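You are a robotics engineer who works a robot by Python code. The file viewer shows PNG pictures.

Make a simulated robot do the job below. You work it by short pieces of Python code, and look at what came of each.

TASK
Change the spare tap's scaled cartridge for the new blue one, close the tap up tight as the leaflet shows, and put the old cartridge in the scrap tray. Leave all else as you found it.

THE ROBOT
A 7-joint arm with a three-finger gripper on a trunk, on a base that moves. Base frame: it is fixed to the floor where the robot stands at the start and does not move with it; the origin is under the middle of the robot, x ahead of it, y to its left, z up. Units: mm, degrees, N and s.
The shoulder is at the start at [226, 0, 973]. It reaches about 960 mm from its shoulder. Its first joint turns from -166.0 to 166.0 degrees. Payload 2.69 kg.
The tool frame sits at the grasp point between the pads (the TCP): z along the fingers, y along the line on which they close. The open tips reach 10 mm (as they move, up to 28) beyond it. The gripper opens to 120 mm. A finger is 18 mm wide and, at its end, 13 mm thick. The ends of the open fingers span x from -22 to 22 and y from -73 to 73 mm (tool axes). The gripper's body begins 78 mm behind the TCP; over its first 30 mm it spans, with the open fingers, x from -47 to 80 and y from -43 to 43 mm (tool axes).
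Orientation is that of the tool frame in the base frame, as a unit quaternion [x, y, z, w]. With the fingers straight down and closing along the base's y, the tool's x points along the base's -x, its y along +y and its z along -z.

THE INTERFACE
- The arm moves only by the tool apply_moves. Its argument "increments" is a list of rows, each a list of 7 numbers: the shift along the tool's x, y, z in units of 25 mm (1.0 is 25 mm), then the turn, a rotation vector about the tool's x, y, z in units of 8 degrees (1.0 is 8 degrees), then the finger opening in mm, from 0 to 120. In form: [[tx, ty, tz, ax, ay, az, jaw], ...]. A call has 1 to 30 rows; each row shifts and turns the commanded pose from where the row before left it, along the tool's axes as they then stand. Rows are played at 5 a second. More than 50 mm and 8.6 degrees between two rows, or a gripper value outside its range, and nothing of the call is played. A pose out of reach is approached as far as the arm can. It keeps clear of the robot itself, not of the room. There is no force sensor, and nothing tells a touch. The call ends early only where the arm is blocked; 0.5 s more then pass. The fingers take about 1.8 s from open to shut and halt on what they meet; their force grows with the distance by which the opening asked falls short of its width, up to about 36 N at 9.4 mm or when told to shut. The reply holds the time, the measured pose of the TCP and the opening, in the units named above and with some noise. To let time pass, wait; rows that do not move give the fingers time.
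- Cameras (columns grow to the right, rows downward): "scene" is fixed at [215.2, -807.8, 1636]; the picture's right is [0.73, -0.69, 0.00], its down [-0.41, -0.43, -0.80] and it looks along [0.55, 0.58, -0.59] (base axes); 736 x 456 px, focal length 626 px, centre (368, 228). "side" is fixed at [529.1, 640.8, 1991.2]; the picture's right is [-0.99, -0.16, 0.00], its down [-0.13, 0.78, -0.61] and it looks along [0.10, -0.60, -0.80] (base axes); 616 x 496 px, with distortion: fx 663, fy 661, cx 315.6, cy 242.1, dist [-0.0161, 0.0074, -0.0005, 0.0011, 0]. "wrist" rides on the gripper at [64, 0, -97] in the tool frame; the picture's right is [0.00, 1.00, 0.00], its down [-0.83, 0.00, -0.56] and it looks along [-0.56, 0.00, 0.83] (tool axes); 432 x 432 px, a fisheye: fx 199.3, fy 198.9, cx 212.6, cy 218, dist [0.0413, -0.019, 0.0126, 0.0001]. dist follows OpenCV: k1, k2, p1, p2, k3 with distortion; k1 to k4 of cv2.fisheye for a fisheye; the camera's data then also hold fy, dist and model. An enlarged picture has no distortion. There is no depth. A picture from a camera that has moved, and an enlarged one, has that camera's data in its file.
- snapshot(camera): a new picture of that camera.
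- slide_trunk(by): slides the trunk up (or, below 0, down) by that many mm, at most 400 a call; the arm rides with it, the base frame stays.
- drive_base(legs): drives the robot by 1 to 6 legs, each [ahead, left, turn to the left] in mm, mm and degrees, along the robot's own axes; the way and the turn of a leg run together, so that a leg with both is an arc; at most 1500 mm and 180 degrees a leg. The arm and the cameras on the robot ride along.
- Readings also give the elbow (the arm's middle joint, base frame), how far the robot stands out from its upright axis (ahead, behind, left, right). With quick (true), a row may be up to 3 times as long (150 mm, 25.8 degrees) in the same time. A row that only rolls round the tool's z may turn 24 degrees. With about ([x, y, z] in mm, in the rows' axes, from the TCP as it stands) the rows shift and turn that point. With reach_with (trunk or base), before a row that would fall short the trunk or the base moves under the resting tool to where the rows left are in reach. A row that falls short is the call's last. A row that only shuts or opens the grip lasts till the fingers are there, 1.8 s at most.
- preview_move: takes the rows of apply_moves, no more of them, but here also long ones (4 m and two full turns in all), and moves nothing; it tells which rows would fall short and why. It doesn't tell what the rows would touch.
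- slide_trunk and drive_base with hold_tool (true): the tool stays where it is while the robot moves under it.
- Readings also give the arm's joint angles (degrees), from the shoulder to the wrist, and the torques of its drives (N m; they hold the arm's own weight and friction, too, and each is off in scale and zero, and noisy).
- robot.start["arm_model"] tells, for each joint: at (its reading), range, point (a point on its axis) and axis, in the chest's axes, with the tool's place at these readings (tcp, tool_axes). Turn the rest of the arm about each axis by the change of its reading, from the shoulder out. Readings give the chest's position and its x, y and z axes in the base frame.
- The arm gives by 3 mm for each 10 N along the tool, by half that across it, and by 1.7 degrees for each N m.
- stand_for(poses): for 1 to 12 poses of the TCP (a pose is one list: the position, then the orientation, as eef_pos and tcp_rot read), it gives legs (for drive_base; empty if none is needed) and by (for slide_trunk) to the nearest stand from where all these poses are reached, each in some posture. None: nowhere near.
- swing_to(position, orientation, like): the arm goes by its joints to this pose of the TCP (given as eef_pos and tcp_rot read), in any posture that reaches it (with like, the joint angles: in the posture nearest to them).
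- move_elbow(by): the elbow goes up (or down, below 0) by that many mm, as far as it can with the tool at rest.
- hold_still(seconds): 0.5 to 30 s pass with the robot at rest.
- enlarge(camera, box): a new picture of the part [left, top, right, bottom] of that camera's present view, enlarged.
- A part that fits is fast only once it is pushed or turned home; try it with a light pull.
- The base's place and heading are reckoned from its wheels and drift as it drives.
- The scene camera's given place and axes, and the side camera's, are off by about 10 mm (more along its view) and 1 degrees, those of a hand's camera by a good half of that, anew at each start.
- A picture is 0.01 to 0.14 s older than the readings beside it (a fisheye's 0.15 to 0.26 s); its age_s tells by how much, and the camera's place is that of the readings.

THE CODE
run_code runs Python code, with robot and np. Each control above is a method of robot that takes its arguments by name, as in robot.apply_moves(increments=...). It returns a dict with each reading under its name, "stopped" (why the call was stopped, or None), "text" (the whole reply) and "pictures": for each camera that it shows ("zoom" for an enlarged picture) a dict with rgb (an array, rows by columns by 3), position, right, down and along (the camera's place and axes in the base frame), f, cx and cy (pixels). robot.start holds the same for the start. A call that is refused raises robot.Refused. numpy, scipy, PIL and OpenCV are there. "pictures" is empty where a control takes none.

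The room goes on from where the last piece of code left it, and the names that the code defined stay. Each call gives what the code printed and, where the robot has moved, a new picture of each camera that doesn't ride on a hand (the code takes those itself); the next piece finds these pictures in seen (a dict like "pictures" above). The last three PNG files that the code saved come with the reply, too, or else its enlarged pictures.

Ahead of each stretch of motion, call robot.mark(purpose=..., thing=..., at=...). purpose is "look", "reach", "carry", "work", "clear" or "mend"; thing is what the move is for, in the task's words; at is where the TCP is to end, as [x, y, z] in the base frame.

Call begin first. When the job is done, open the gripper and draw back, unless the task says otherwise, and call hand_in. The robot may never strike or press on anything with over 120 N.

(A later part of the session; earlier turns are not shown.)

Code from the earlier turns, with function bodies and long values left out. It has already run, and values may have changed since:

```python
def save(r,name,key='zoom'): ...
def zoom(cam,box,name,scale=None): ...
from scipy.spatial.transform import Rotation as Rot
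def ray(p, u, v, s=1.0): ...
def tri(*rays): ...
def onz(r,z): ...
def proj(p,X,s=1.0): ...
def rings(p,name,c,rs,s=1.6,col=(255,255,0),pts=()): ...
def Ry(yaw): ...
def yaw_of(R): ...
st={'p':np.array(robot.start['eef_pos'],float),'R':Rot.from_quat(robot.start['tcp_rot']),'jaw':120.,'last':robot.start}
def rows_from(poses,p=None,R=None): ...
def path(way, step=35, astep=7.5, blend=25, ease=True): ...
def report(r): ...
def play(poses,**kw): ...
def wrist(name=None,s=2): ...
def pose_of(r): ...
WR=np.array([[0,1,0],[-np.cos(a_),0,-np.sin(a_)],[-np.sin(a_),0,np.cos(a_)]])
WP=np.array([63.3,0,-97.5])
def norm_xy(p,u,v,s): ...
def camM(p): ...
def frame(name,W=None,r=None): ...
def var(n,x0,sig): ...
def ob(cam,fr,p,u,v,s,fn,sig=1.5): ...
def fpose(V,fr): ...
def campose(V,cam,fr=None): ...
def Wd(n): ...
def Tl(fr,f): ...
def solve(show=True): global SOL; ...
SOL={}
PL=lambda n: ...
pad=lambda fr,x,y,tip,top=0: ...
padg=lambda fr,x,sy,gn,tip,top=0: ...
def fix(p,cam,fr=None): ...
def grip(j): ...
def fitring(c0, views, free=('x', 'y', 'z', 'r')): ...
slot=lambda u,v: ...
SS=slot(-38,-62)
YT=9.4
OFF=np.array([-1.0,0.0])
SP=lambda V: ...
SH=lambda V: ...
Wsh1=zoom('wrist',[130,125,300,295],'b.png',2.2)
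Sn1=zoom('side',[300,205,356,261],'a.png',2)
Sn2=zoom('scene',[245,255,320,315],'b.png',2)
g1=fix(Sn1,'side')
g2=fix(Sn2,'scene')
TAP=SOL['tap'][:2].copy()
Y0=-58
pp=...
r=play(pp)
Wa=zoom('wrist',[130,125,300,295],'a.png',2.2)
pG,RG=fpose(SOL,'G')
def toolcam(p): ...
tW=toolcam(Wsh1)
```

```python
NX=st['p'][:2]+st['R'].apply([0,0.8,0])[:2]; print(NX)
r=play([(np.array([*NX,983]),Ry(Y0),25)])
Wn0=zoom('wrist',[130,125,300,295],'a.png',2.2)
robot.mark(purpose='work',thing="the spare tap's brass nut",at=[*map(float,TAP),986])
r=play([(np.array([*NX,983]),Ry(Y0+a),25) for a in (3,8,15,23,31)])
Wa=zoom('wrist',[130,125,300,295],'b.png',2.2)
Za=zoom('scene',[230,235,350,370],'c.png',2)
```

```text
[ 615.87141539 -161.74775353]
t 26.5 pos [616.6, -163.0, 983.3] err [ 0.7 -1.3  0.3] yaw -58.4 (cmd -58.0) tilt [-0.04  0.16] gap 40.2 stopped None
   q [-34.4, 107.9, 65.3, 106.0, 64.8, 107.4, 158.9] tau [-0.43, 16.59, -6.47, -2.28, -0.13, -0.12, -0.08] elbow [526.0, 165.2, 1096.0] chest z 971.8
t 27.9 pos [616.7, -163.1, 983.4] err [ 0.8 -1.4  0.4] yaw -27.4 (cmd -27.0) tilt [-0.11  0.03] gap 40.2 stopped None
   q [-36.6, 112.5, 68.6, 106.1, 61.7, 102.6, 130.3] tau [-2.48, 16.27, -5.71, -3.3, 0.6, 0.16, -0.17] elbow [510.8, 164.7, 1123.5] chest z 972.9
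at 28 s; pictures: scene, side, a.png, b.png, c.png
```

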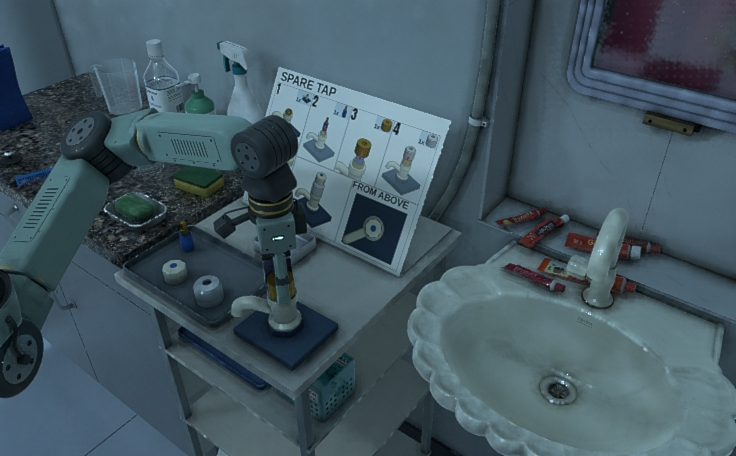

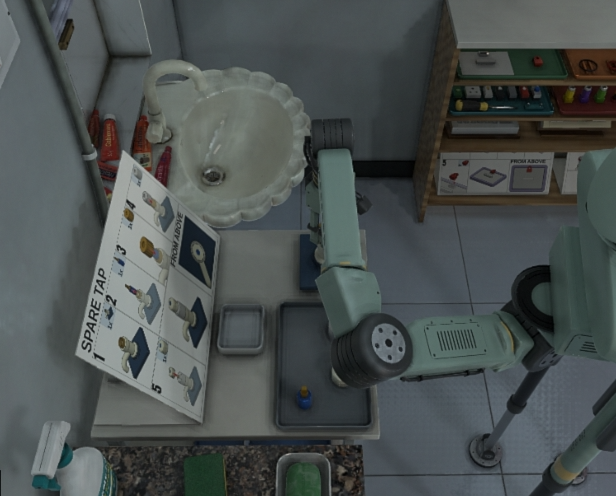

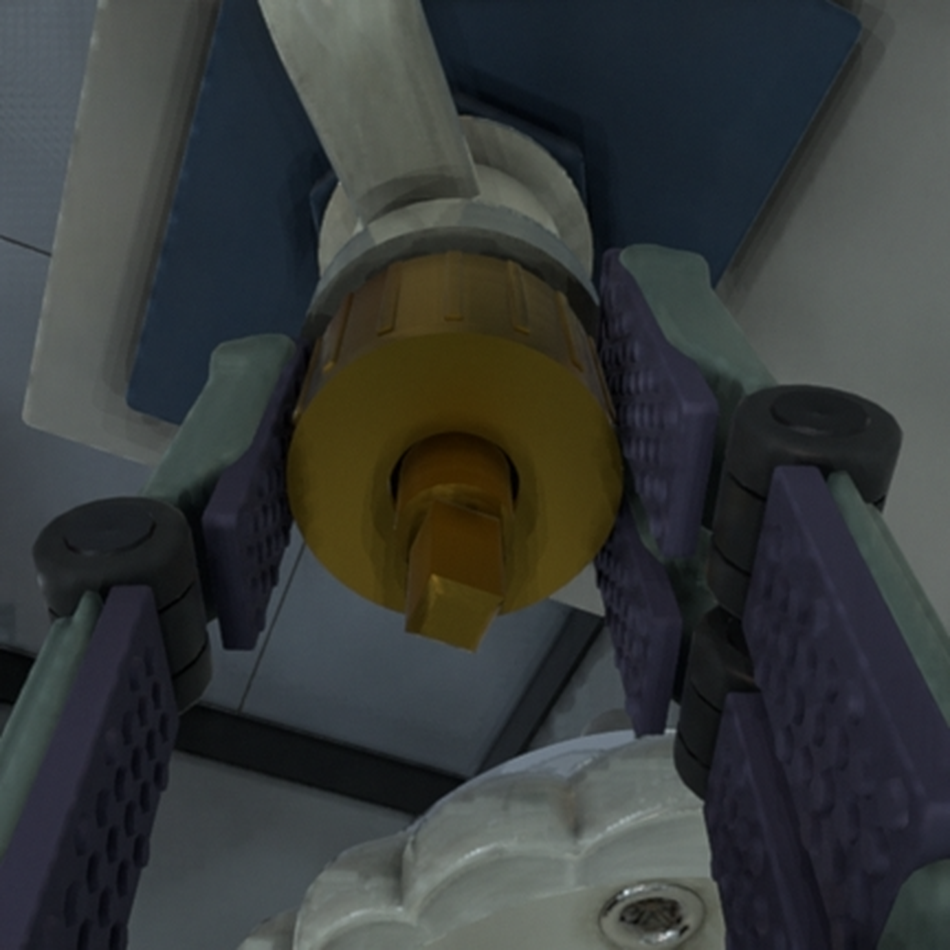

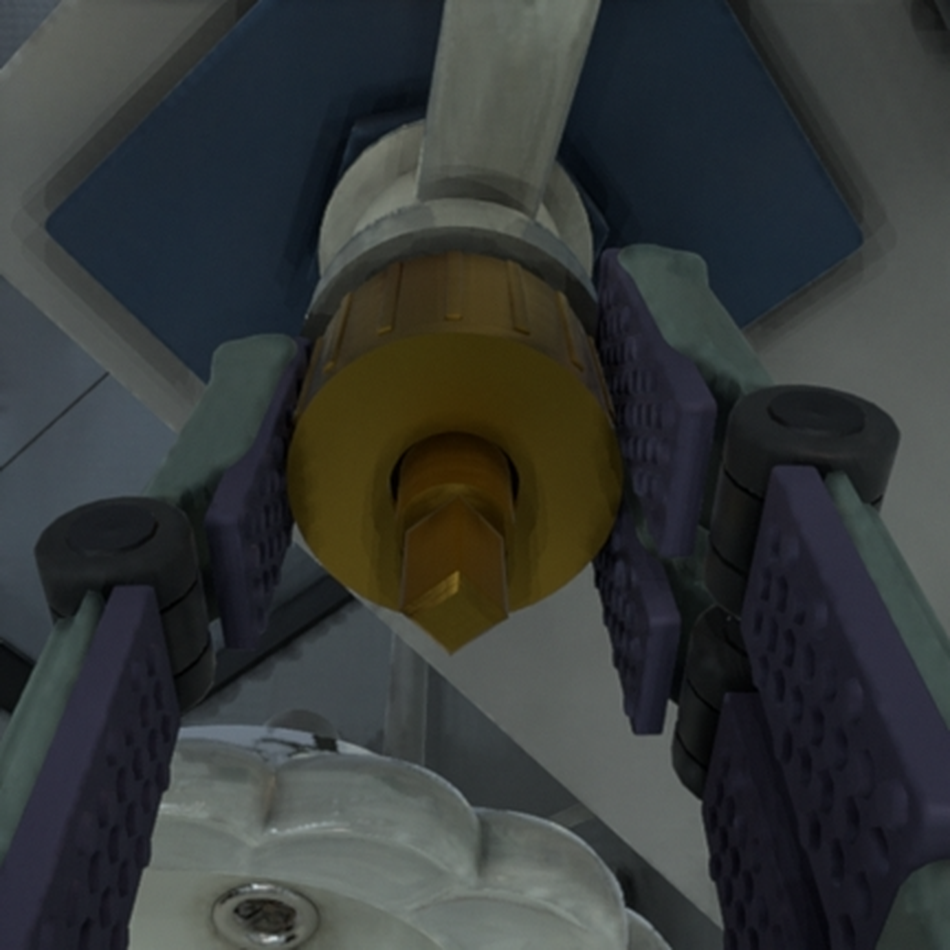

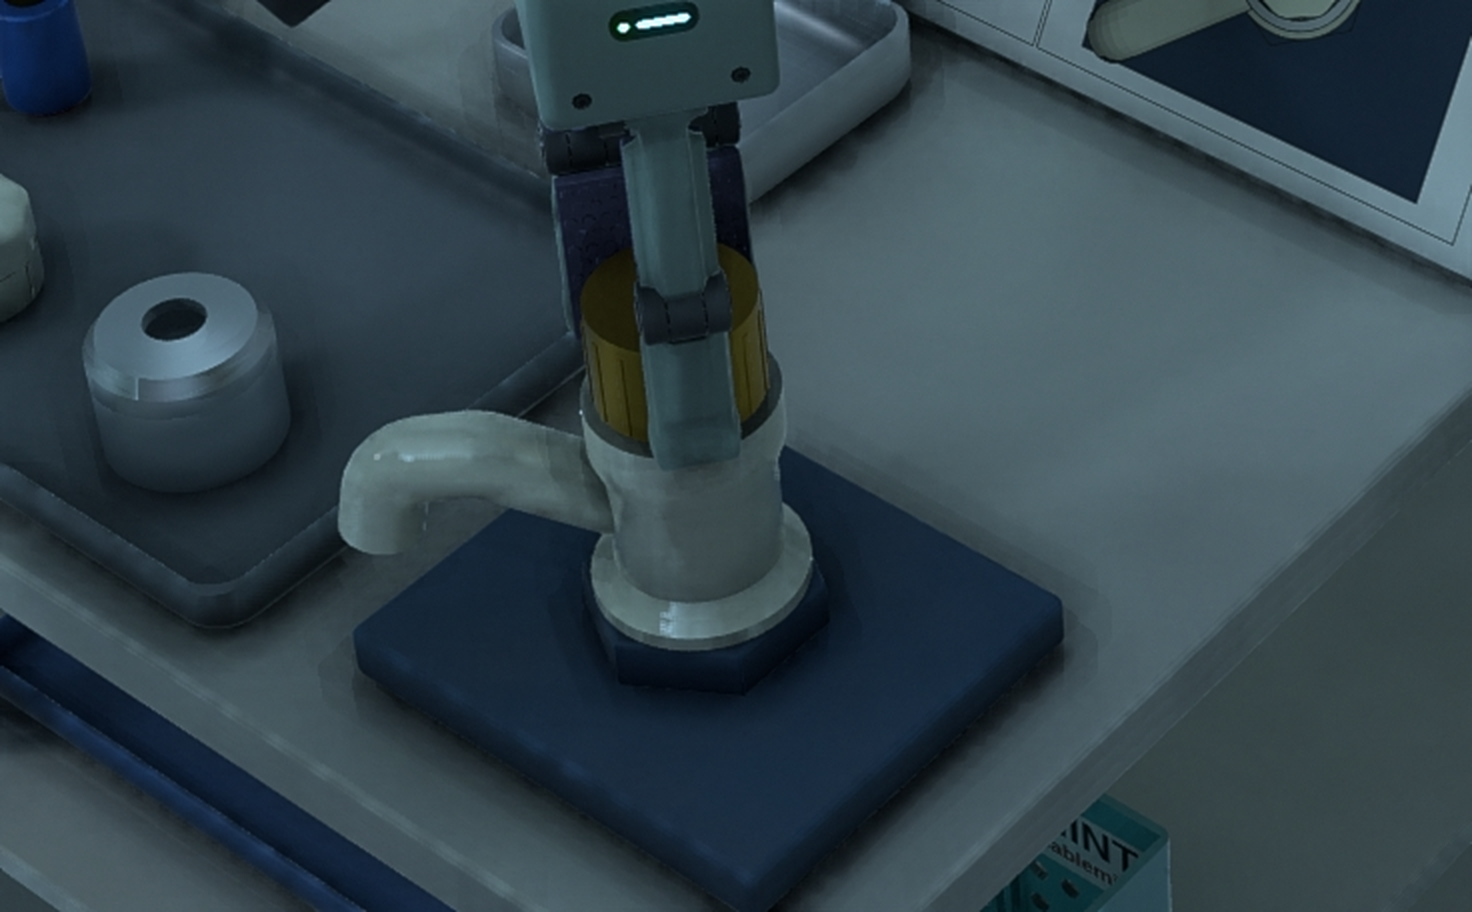

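```python
def playrows(rows,**kw):
    r=robot.apply_moves(increments=[list(map(float,x)) for x in rows],**kw)
    for x in rows:
        st['p']=st['p']+st['R'].apply(np.array(x[:3])*25.); st['R']=st['R']*Rot.from_rotvec(np.radians(np.array(x[3:6])*8.)); st['jaw']=x[6]
    st['last']=r; report(r)
    if r['stopped']: print(r['text'])
    return r
def rollrows(deg,jaw,step=20):
    n=int(np.ceil(abs(deg)/step)); return [[0,0,0,0,0,-deg/n/8,jaw]]*n
def shiftrow(d,jaw,dyaw=0,R=None):
    R=st['R'] if R is None else R
    return [*(R.inv().apply(d)/25),0,0,-dyaw/8,jaw]
r=playrows([shiftrow([0,-0.6,1.0],25,8)]+rollrows(140,25))
Wa=zoom('wrist',[130,125,300,295],'a.png',2.2)
Za=zoom('scene',[245,255,320,315],'b.png',2)
```

```text
t 29.9 pos [617.3, -162.6, 983.3] err [ 1.4 -0.3 -0.7] yaw -239.2 (cmd -239.0) tilt [ 0.1  -0.06] gap 40.2 stopped None
   q [-37.9, 115.7, 70.2, 105.9, 59.4, 100.0, -16.2] tau [-0.22, 15.75, -6.24, -2.83, -0.16, -0.31, -0.16] elbow [497.7, 169.2, 1139.8] chest z 971.9
at 30 s; pictures: scene, side, a.png, b.png
```

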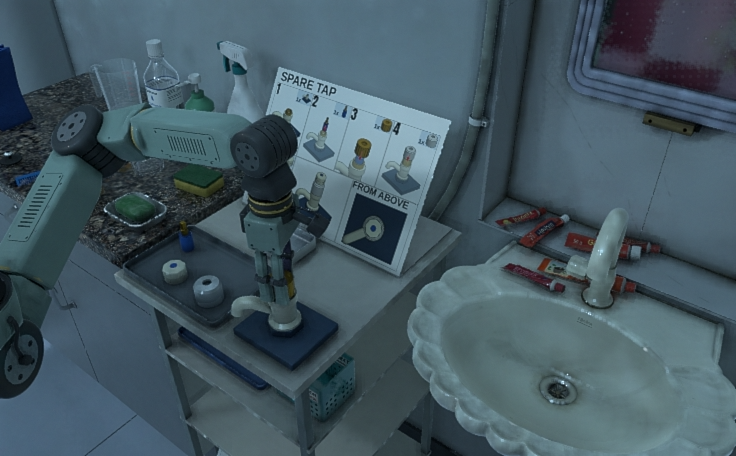

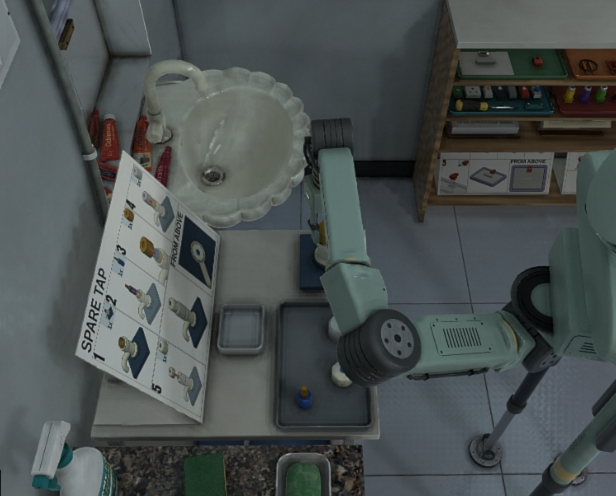

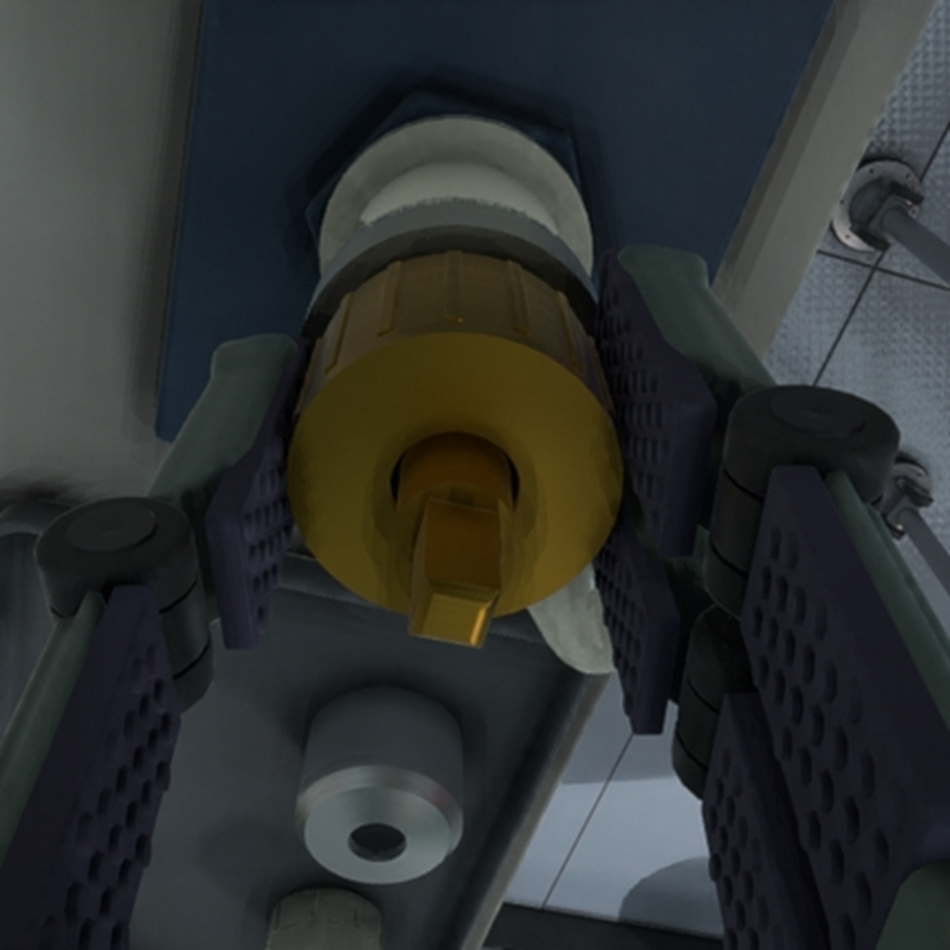

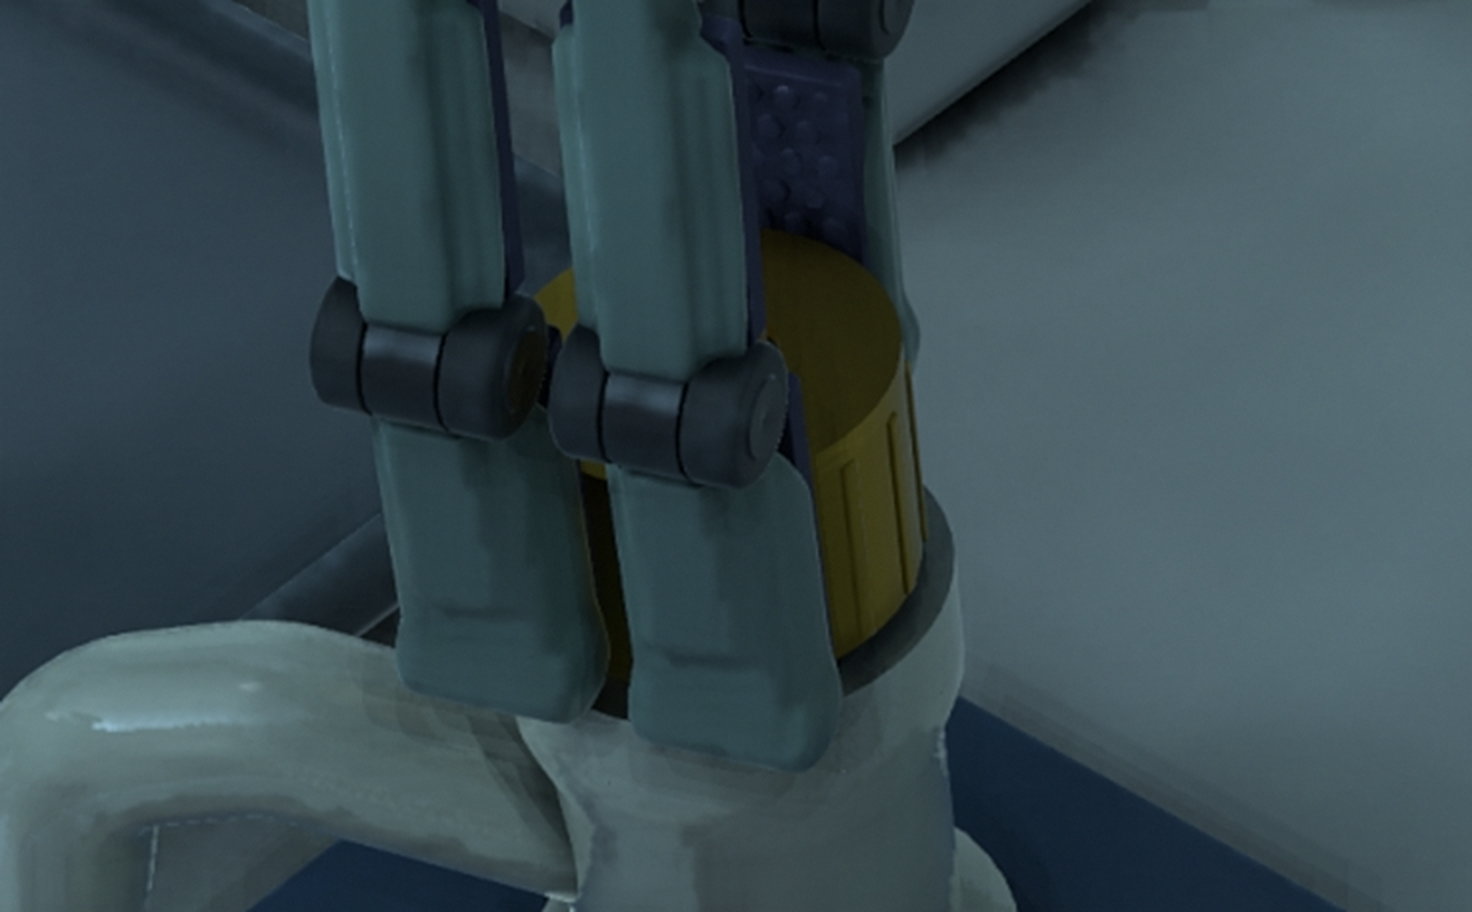

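```python
r=playrows([shiftrow([0,0,1.0],25,8)]+rollrows(132,25,22)+[shiftrow([0,0,2.0],25,6)])
Wa=zoom('wrist',[130,125,300,295],'a.png',2.2)
Za=zoom('scene',[245,255,320,315],'b.png',2)
```

```text
t 32.0 pos [616.6, -162.3, 983.9] err [ 0.7  0.  -3.1] yaw -93.1 (cmd -93.0) tilt [0. 0.] gap 40.2 stopped None
   q [-38.8, 117.7, 71.6, 106.2, 58.0, 98.0, -161.2] tau [-1.36, 17.47, -7.83, -4.73, 0.41, -0.47, -0.18] elbow [488.4, 169.6, 1149.8] chest z 973.7
at 32 s; pictures: scene, side, a.png, b.png
```

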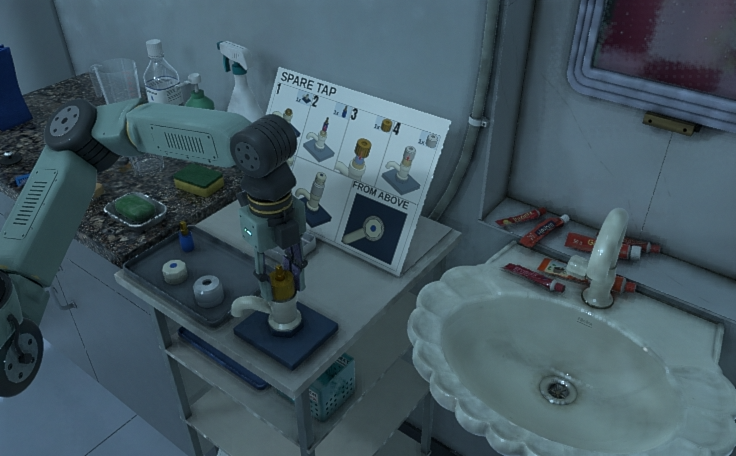

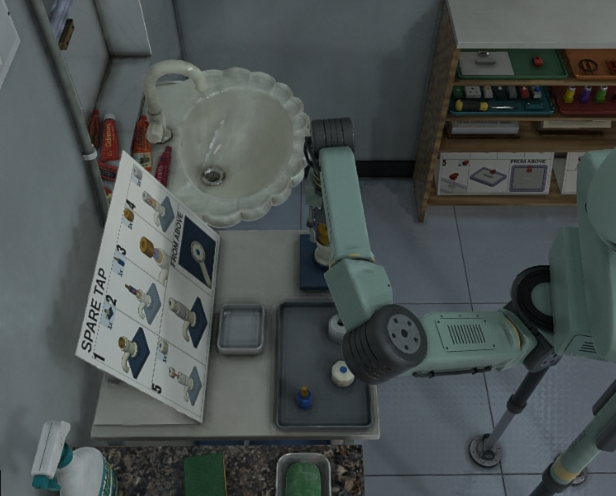

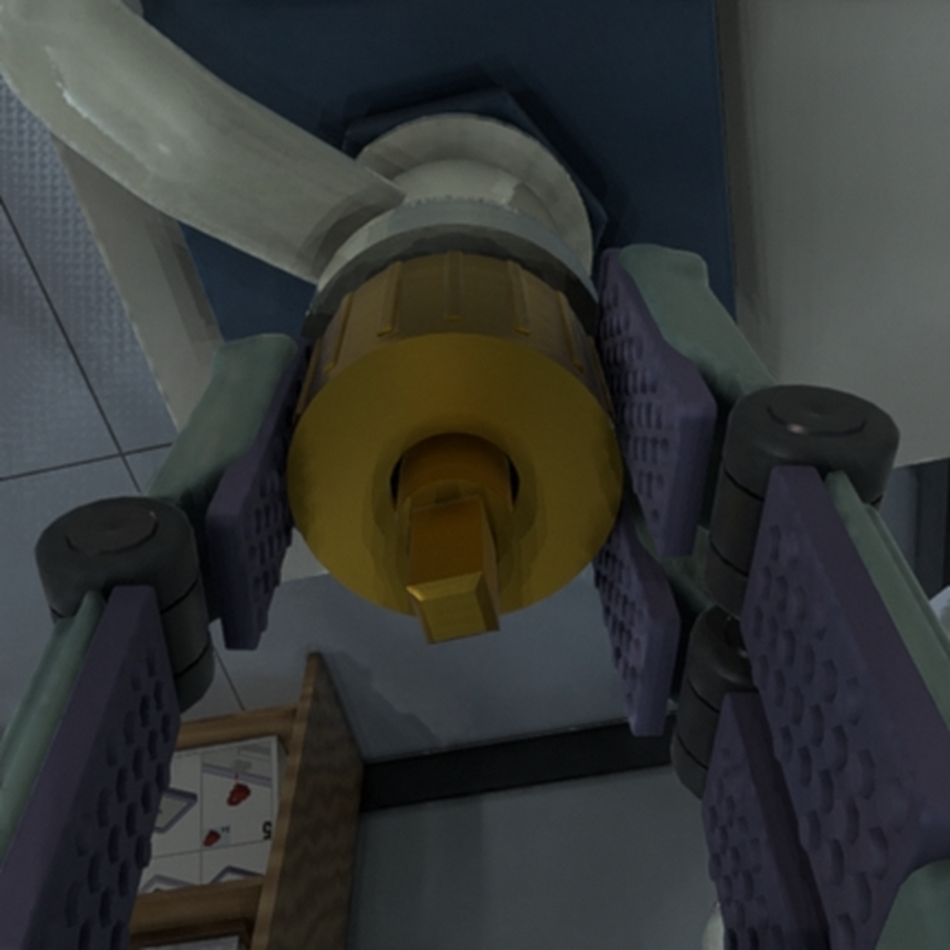

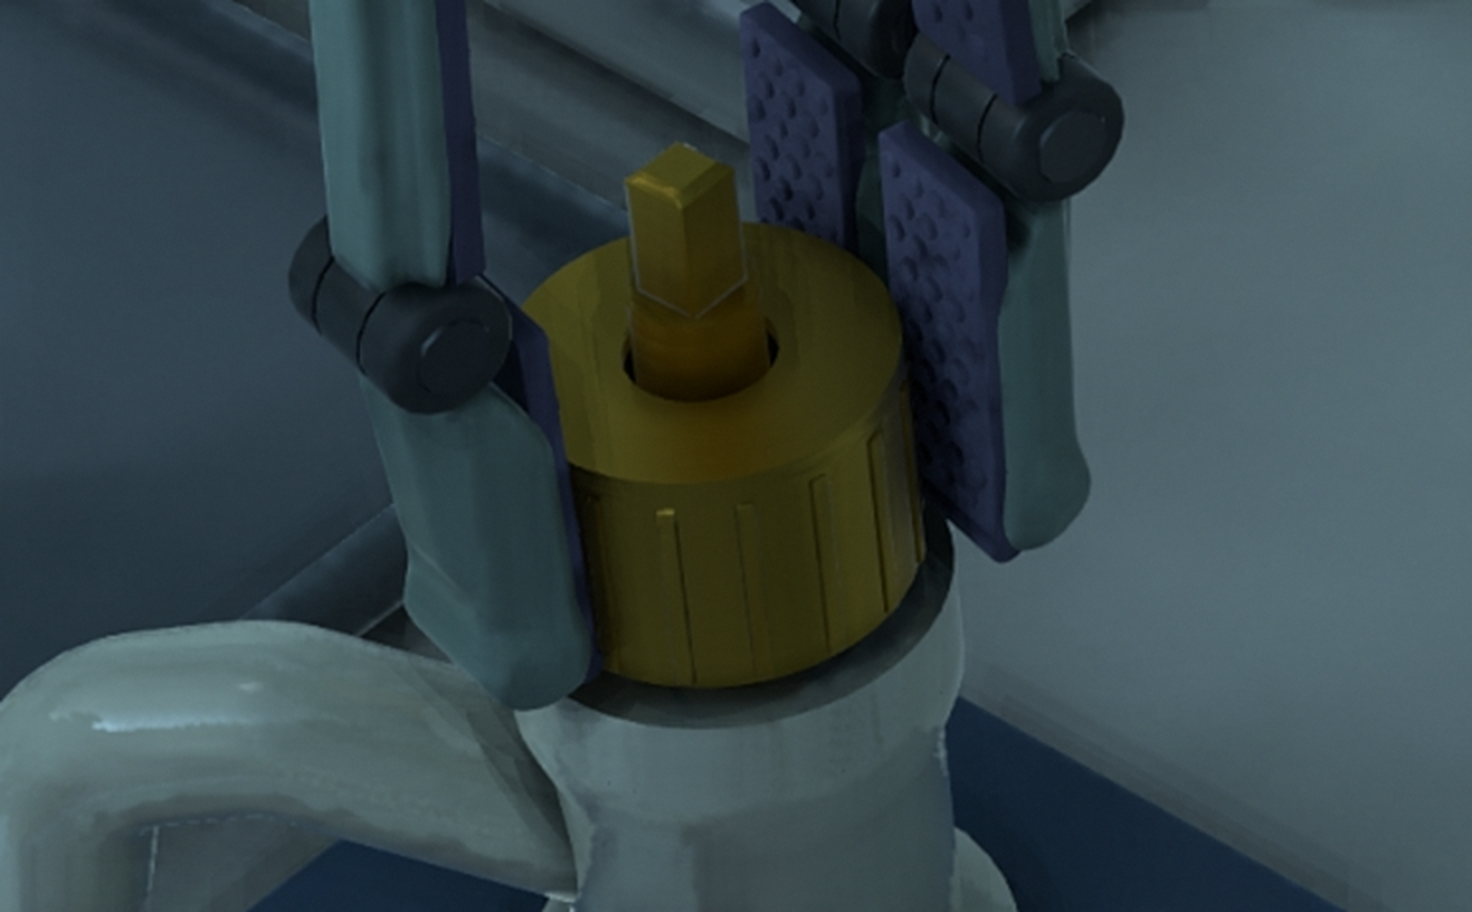

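```python
turned=325
r=playrows([shiftrow([0,0,-2.8],25),[0,0,0,0,0,0,53]]+rollrows(-325,53,23.5)+[[0,0,0,0,0,0,53],[0,0,0,0,0,0,25]])
Wa=zoom('wrist',[130,125,300,295],'a.png',2.2)
z0=r['eef_pos'][2]
for k,seg in enumerate((100,100,100)):
    r=playrows([shiftrow([0,0,2.6 if k==0 else 0.45],25,8)]+rollrows(seg,25,21)); turned+=seg+8
    print('turned',turned,'rise',r['eef_pos'][2]-z0)
    if r['eef_pos'][2]>st['p'][2]-0.9 or r['stopped']: break
Wa=zoom('wrist',[130,125,300,295],'b.png',2.2)
Za=zoom('scene',[245,255,320,315],'c.png',2)
```

```text
t 36.8 pos [616.6, -162.7, 983.6] err [ 0.7 -0.4 -0.6] yaw -58.1 (cmd -58.0) tilt [-0.01 -0.26] gap 40.2 stopped None
   q [-33.3, 105.2, 63.4, 106.2, 66.6, 109.8, 157.4] tau [-0.45, 17.29, -6.36, -1.92, 0.02, -0.12, -0.1] elbow [531.7, 161.2, 1084.1] chest z 973.4
t 38.5 pos [617.3, -164.6, 983.6] err [ 1.4 -2.3 -3.2] yaw 49.8 (cmd 50.0) tilt [-0.06 -0.15] gap 40.2 stopped None
   q [-37.8, 115.5, 70.2, 106.1, 59.7, 100.0, 54.7] tau [0.53, 17.04, -7.54, -4.31, -0.22, -0.22, -0.1] elbow [498.4, 170.3, 1138.0] chest z 973.9
turned 433 rise 0.0
t 40.1 pos [615.9, -161.8, 985.3] err [ 0.   0.5 -2. ] yaw -202.1 (cmd -202.0) tilt [-0.32  0.18] gap 40.2 stopped None
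   q [-37.3, 114.4, 69.4, 105.7, 60.2, 101.5, -53.9] tau [0.0, 16.98, -7.63, -4.4, 0.27, -0.36, -0.18] elbow [501.2, 171.3, 1133.6] chest z 971.8
turned 541 rise 1.6999999999999318
t 41.7 pos [615.2, -162.6, 985.4] err [-0.7 -0.3 -2.3] yaw -94.0 (cmd -94.0) tilt [-0.16  0.01] gap 40.2 stopped None
   q [-38.4, 117.0, 71.0, 106.0, 58.4, 98.8, -160.7] tau [-0.02, 17.23, -7.8, -5.24, 0.75, -1.07, -0.14] elbow [492.3, 170.4, 1144.1] chest z 972.9
turned 649 rise 1.7999999999999545
at 42 s; pictures: scene, side, a.png, b.png, c.png
```

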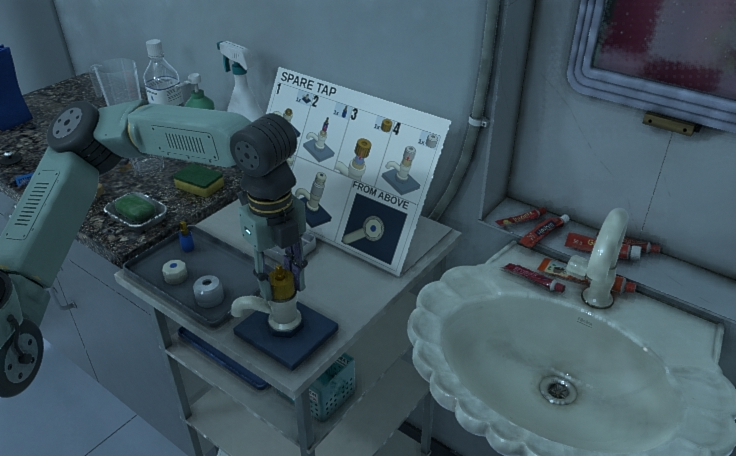

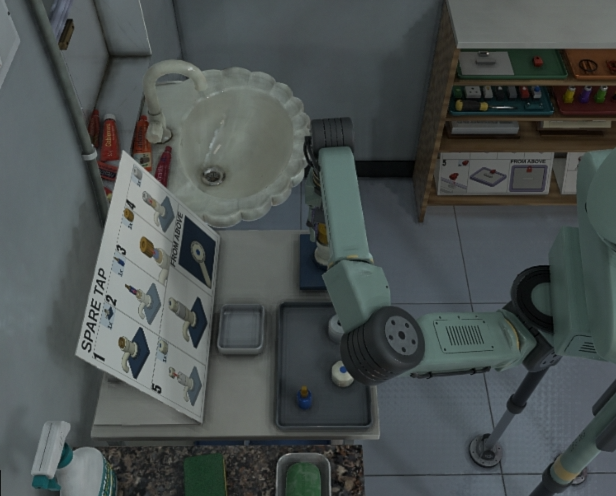

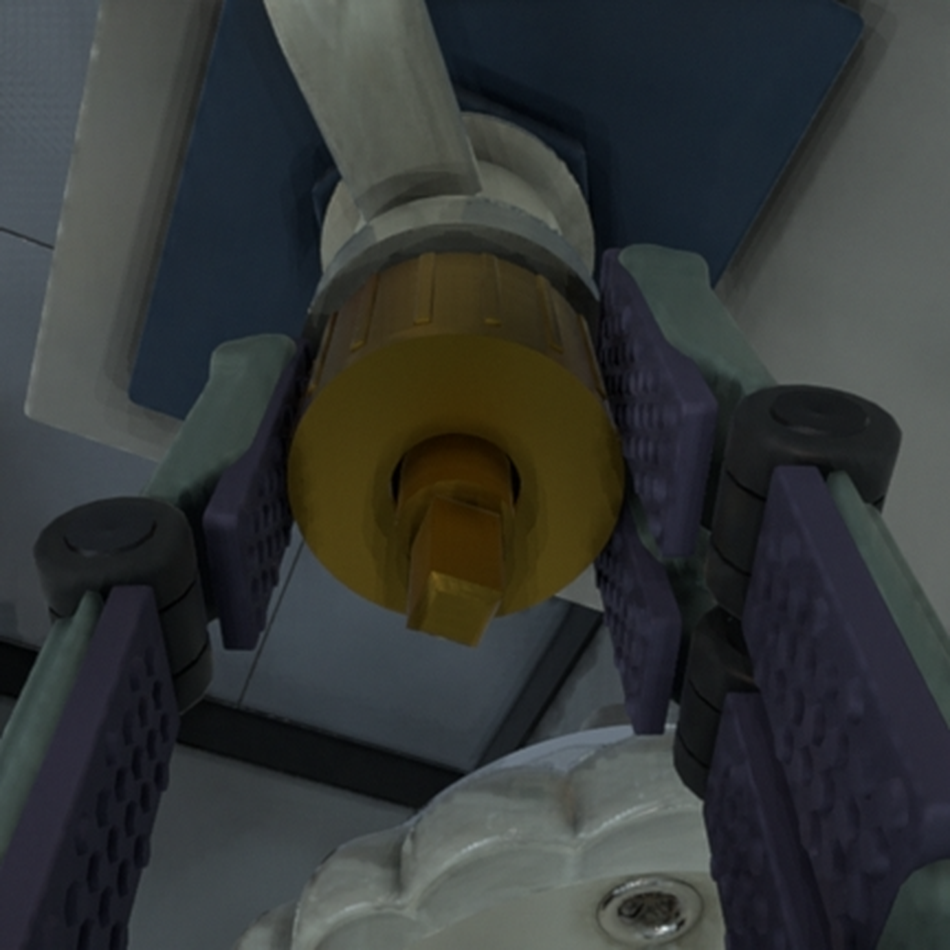

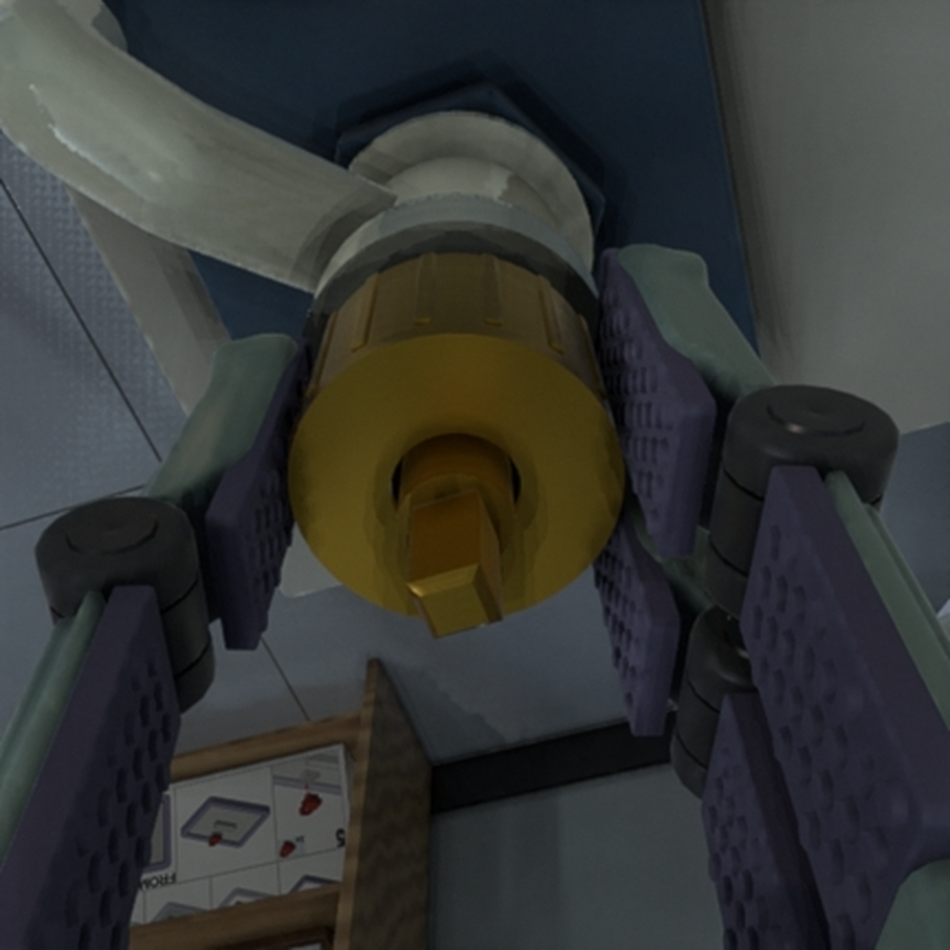

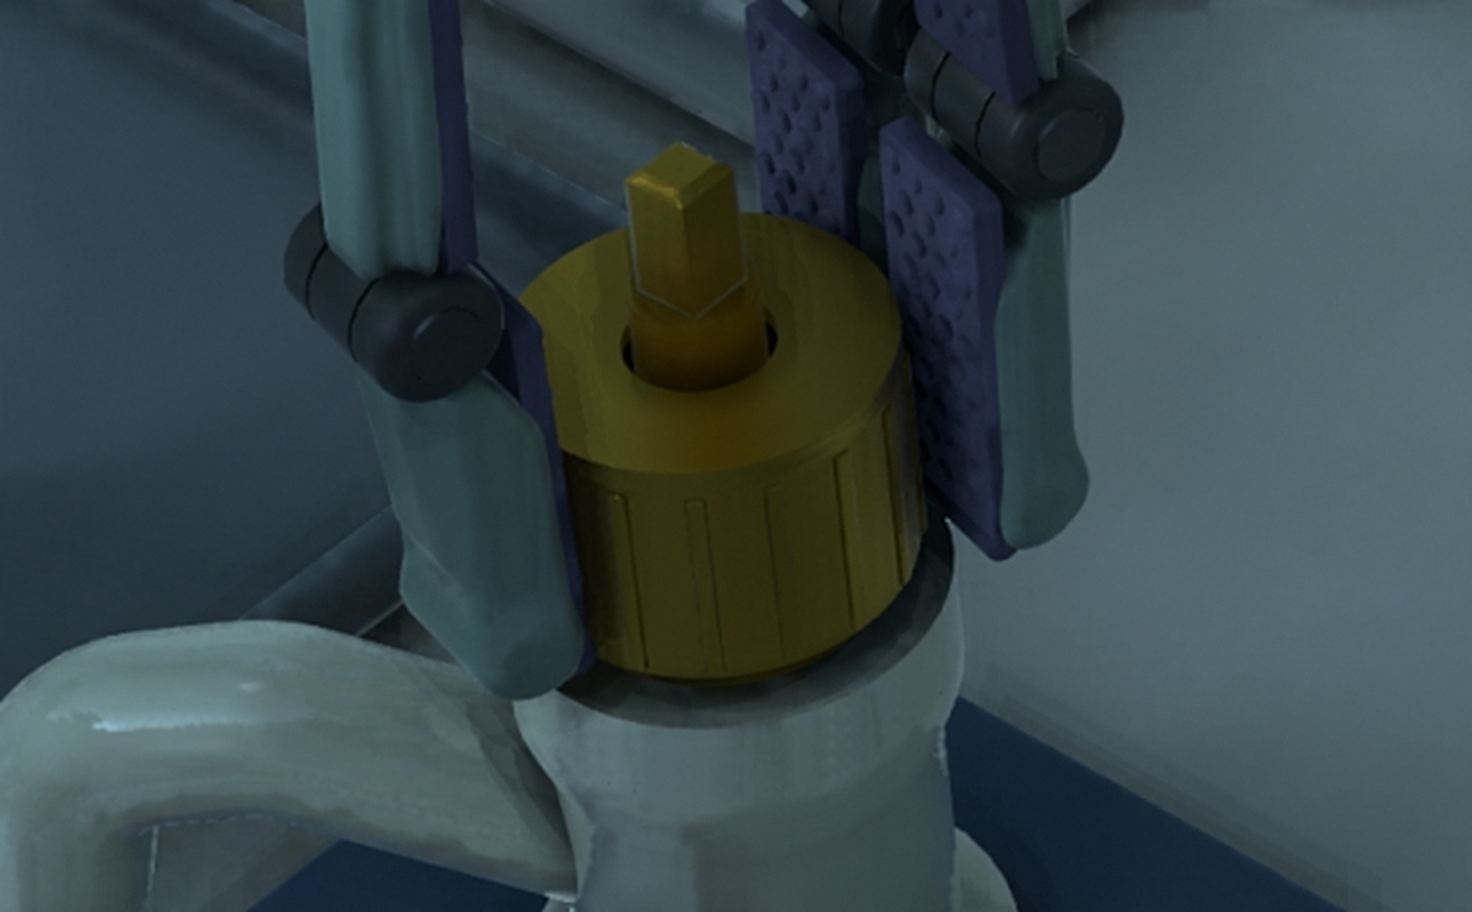

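```python
def stroke():
    global turned
    r=playrows([shiftrow([0,0,-2.1],25),[0,0,0,0,0,0,53]]+rollrows(-324,53,23.5)+[[0,0,0,0,0,0,25]])
    z0=r['eef_pos'][2]
    for k,seg in enumerate((100,100,100)):
        r=playrows([shiftrow([0,0,2.6 if k==0 else 0.45],25,8)]+rollrows(seg,25,21)); turned+=seg+8
        print('turned',turned,'rise',round(r['eef_pos'][2]-z0,1))
        if (r['eef_pos'][2]>st['p'][2]-1.2 and r['joint torques'][2]>-7.0) or r['stopped']: return True
    return False
print(stroke())
Wa=zoom('wrist',[130,125,300,295],'b.png',2.2)
Za=zoom('scene',[245,255,320,315],'c.png',2)
```

```text
t 46.4 pos [616.2, -162.1, 985.7] err [0.3 0.2 0.1] yaw -57.9 (cmd -58.0) tilt [-0.27 -0.25] gap 40.2 stopped None
   q [-34.3, 107.9, 65.0, 105.6, 64.6, 107.6, 158.5] tau [-0.7, 16.38, -6.17, -2.38, 0.17, -0.09, -0.1] elbow [524.1, 162.4, 1095.9] chest z 971.3
t 48.1 pos [616.0, -162.6, 985.4] err [ 0.1 -0.3 -2.8] yaw 50.2 (cmd 50.0) tilt [ 0.05 -0.1 ] gap 40.2 stopped None
   q [-38.2, 116.8, 70.7, 105.7, 58.7, 99.3, 55.1] tau [-0.64, 17.21, -7.57, -4.07, 0.11, -0.48, -0.15] elbow [493.9, 169.9, 1145.4] chest z 972.7
turned 757 rise -0.3
t 49.7 pos [616.5, -161.9, 987.4] err [ 0.6  0.4 -1.3] yaw -202.1 (cmd -202.0) tilt [-0.32  0.18] gap 40.2 stopped None
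   q [-37.6, 115.7, 70.1, 105.4, 59.2, 100.7, -53.2] tau [-0.21, 16.92, -8.07, -4.22, 0.69, -1.26, -0.17] elbow [502.0, 172.1, 1140.4] chest z 972.4
turned 865 rise 1.7
t 51.4 pos [616.4, -162.6, 986.1] err [ 0.5 -0.3 -3. ] yaw -94.3 (cmd -94.0) tilt [-0.08 -0.08] gap 40.2 stopped None
   q [-38.7, 118.0, 71.4, 105.7, 57.6, 98.2, -159.9] tau [-1.06, 16.89, -7.4, -5.18, 1.16, -0.57, -0.17] elbow [491.3, 171.0, 1151.7] chest z 974.7
turned 973 rise 0.4
False
at 51 s; pictures: scene, side, b.png, c.png
```

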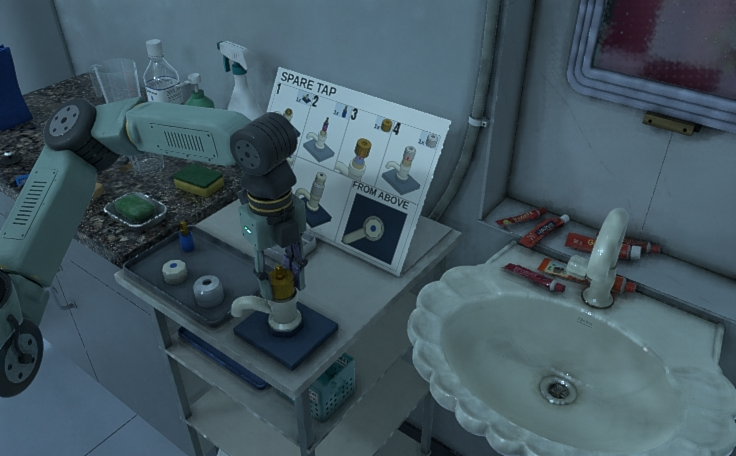

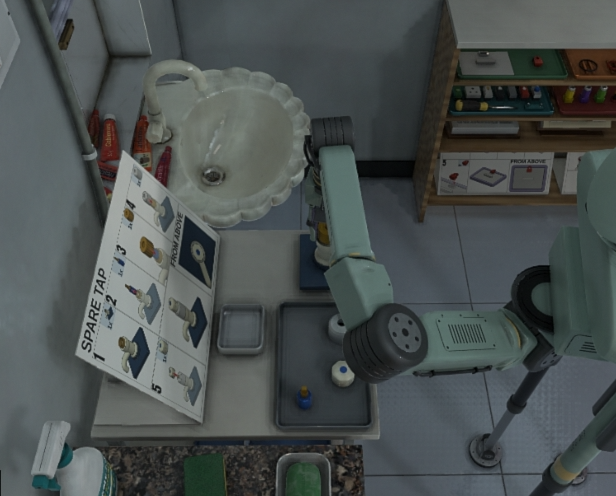

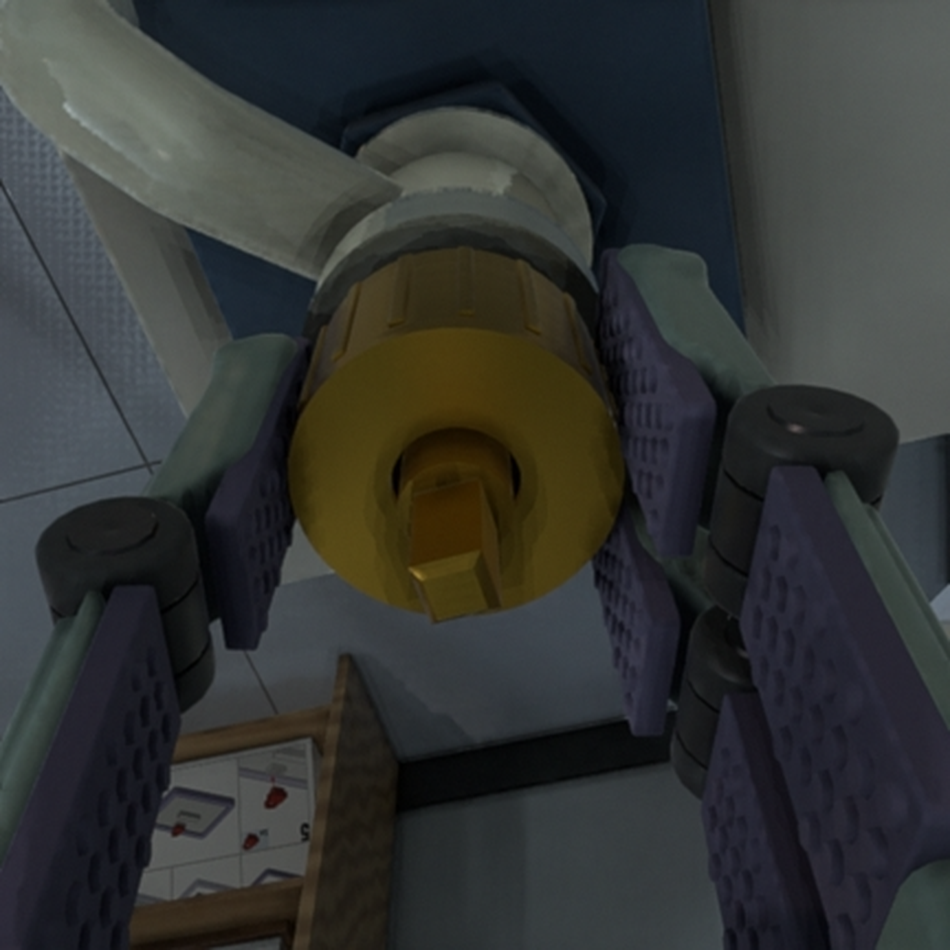

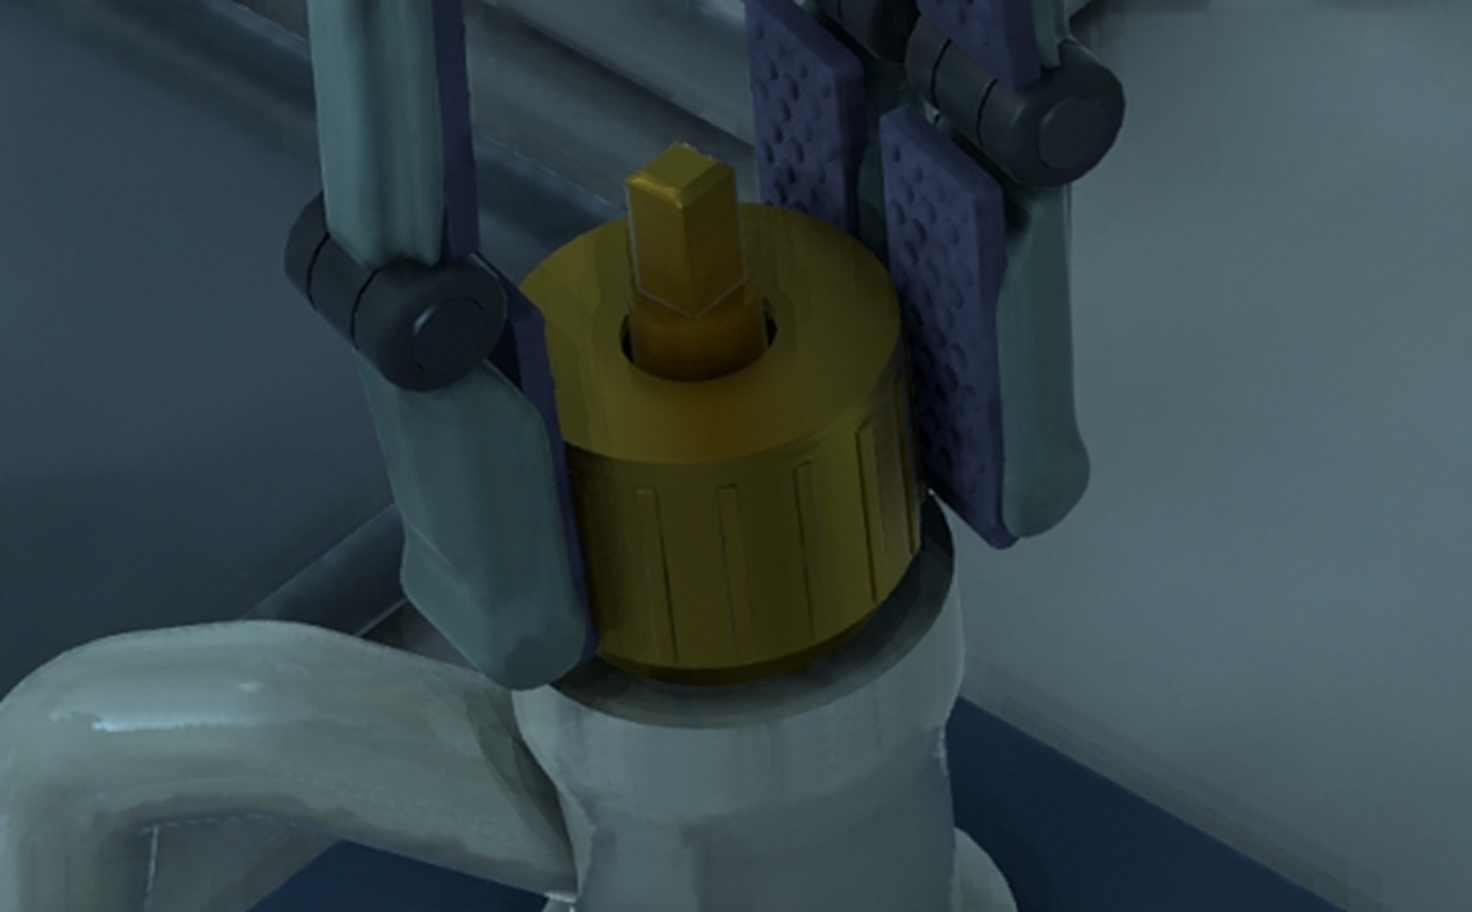

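```python
print(stroke())
Wa=zoom('wrist',[130,125,300,295],'b.png',2.2)
Za=zoom('scene',[245,255,320,315],'c.png',2)
```

```text
t 56.3 pos [616.8, -162.6, 986.2] err [ 0.9 -0.3 -0.8] yaw -58.1 (cmd -58.0) tilt [-0.01 -0.26] gap 40.2 stopped None
   q [-33.4, 105.7, 63.5, 105.9, 66.2, 109.5, 157.6] tau [-0.97, 16.88, -6.28, -2.23, 0.29, 0.0, -0.11] elbow [527.1, 162.5, 1085.3] chest z 974.5
t 57.9 pos [617.9, -163.1, 987.8] err [ 2.  -0.8 -1.8] yaw 50.1 (cmd 50.0) tilt [-0.06 -0.15] gap 40.2 stopped None
   q [-37.9, 115.9, 70.0, 105.6, 59.2, 100.2, 54.8] tau [-0.04, 16.62, -7.6, -4.08, -0.12, -0.43, -0.08] elbow [498.3, 169.4, 1141.1] chest z 973.1
turned 1081 rise 1.6
t 59.5 pos [617.6, -163.0, 987.7] err [ 1.7 -0.7 -2.4] yaw -201.9 (cmd -202.0) tilt [-0.09  0.13] gap 40.2 stopped None
   q [-37.2, 114.6, 69.2, 105.5, 60.1, 101.7, -54.2] tau [0.66, 16.76, -7.74, -4.77, 0.74, -0.84, -0.16] elbow [504.0, 170.2, 1134.9] chest z 973.2
turned 1189 rise 1.5
t 61.1 pos [616.5, -163.0, 988.9] err [ 0.6 -0.7 -1.6] yaw -94.0 (cmd -94.0) tilt [-0.16  0.01] gap 40.2 stopped None
   q [-38.4, 117.4, 70.8, 105.4, 57.9, 99.0, -160.5] tau [-1.74, 17.17, -7.32, -4.95, 0.57, -0.17, -0.15] elbow [494.7, 168.7, 1149.7] chest z 971.9
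turned 1297 rise 2.7
False
at 61 s; pictures: scene, side, b.png, c.png
```

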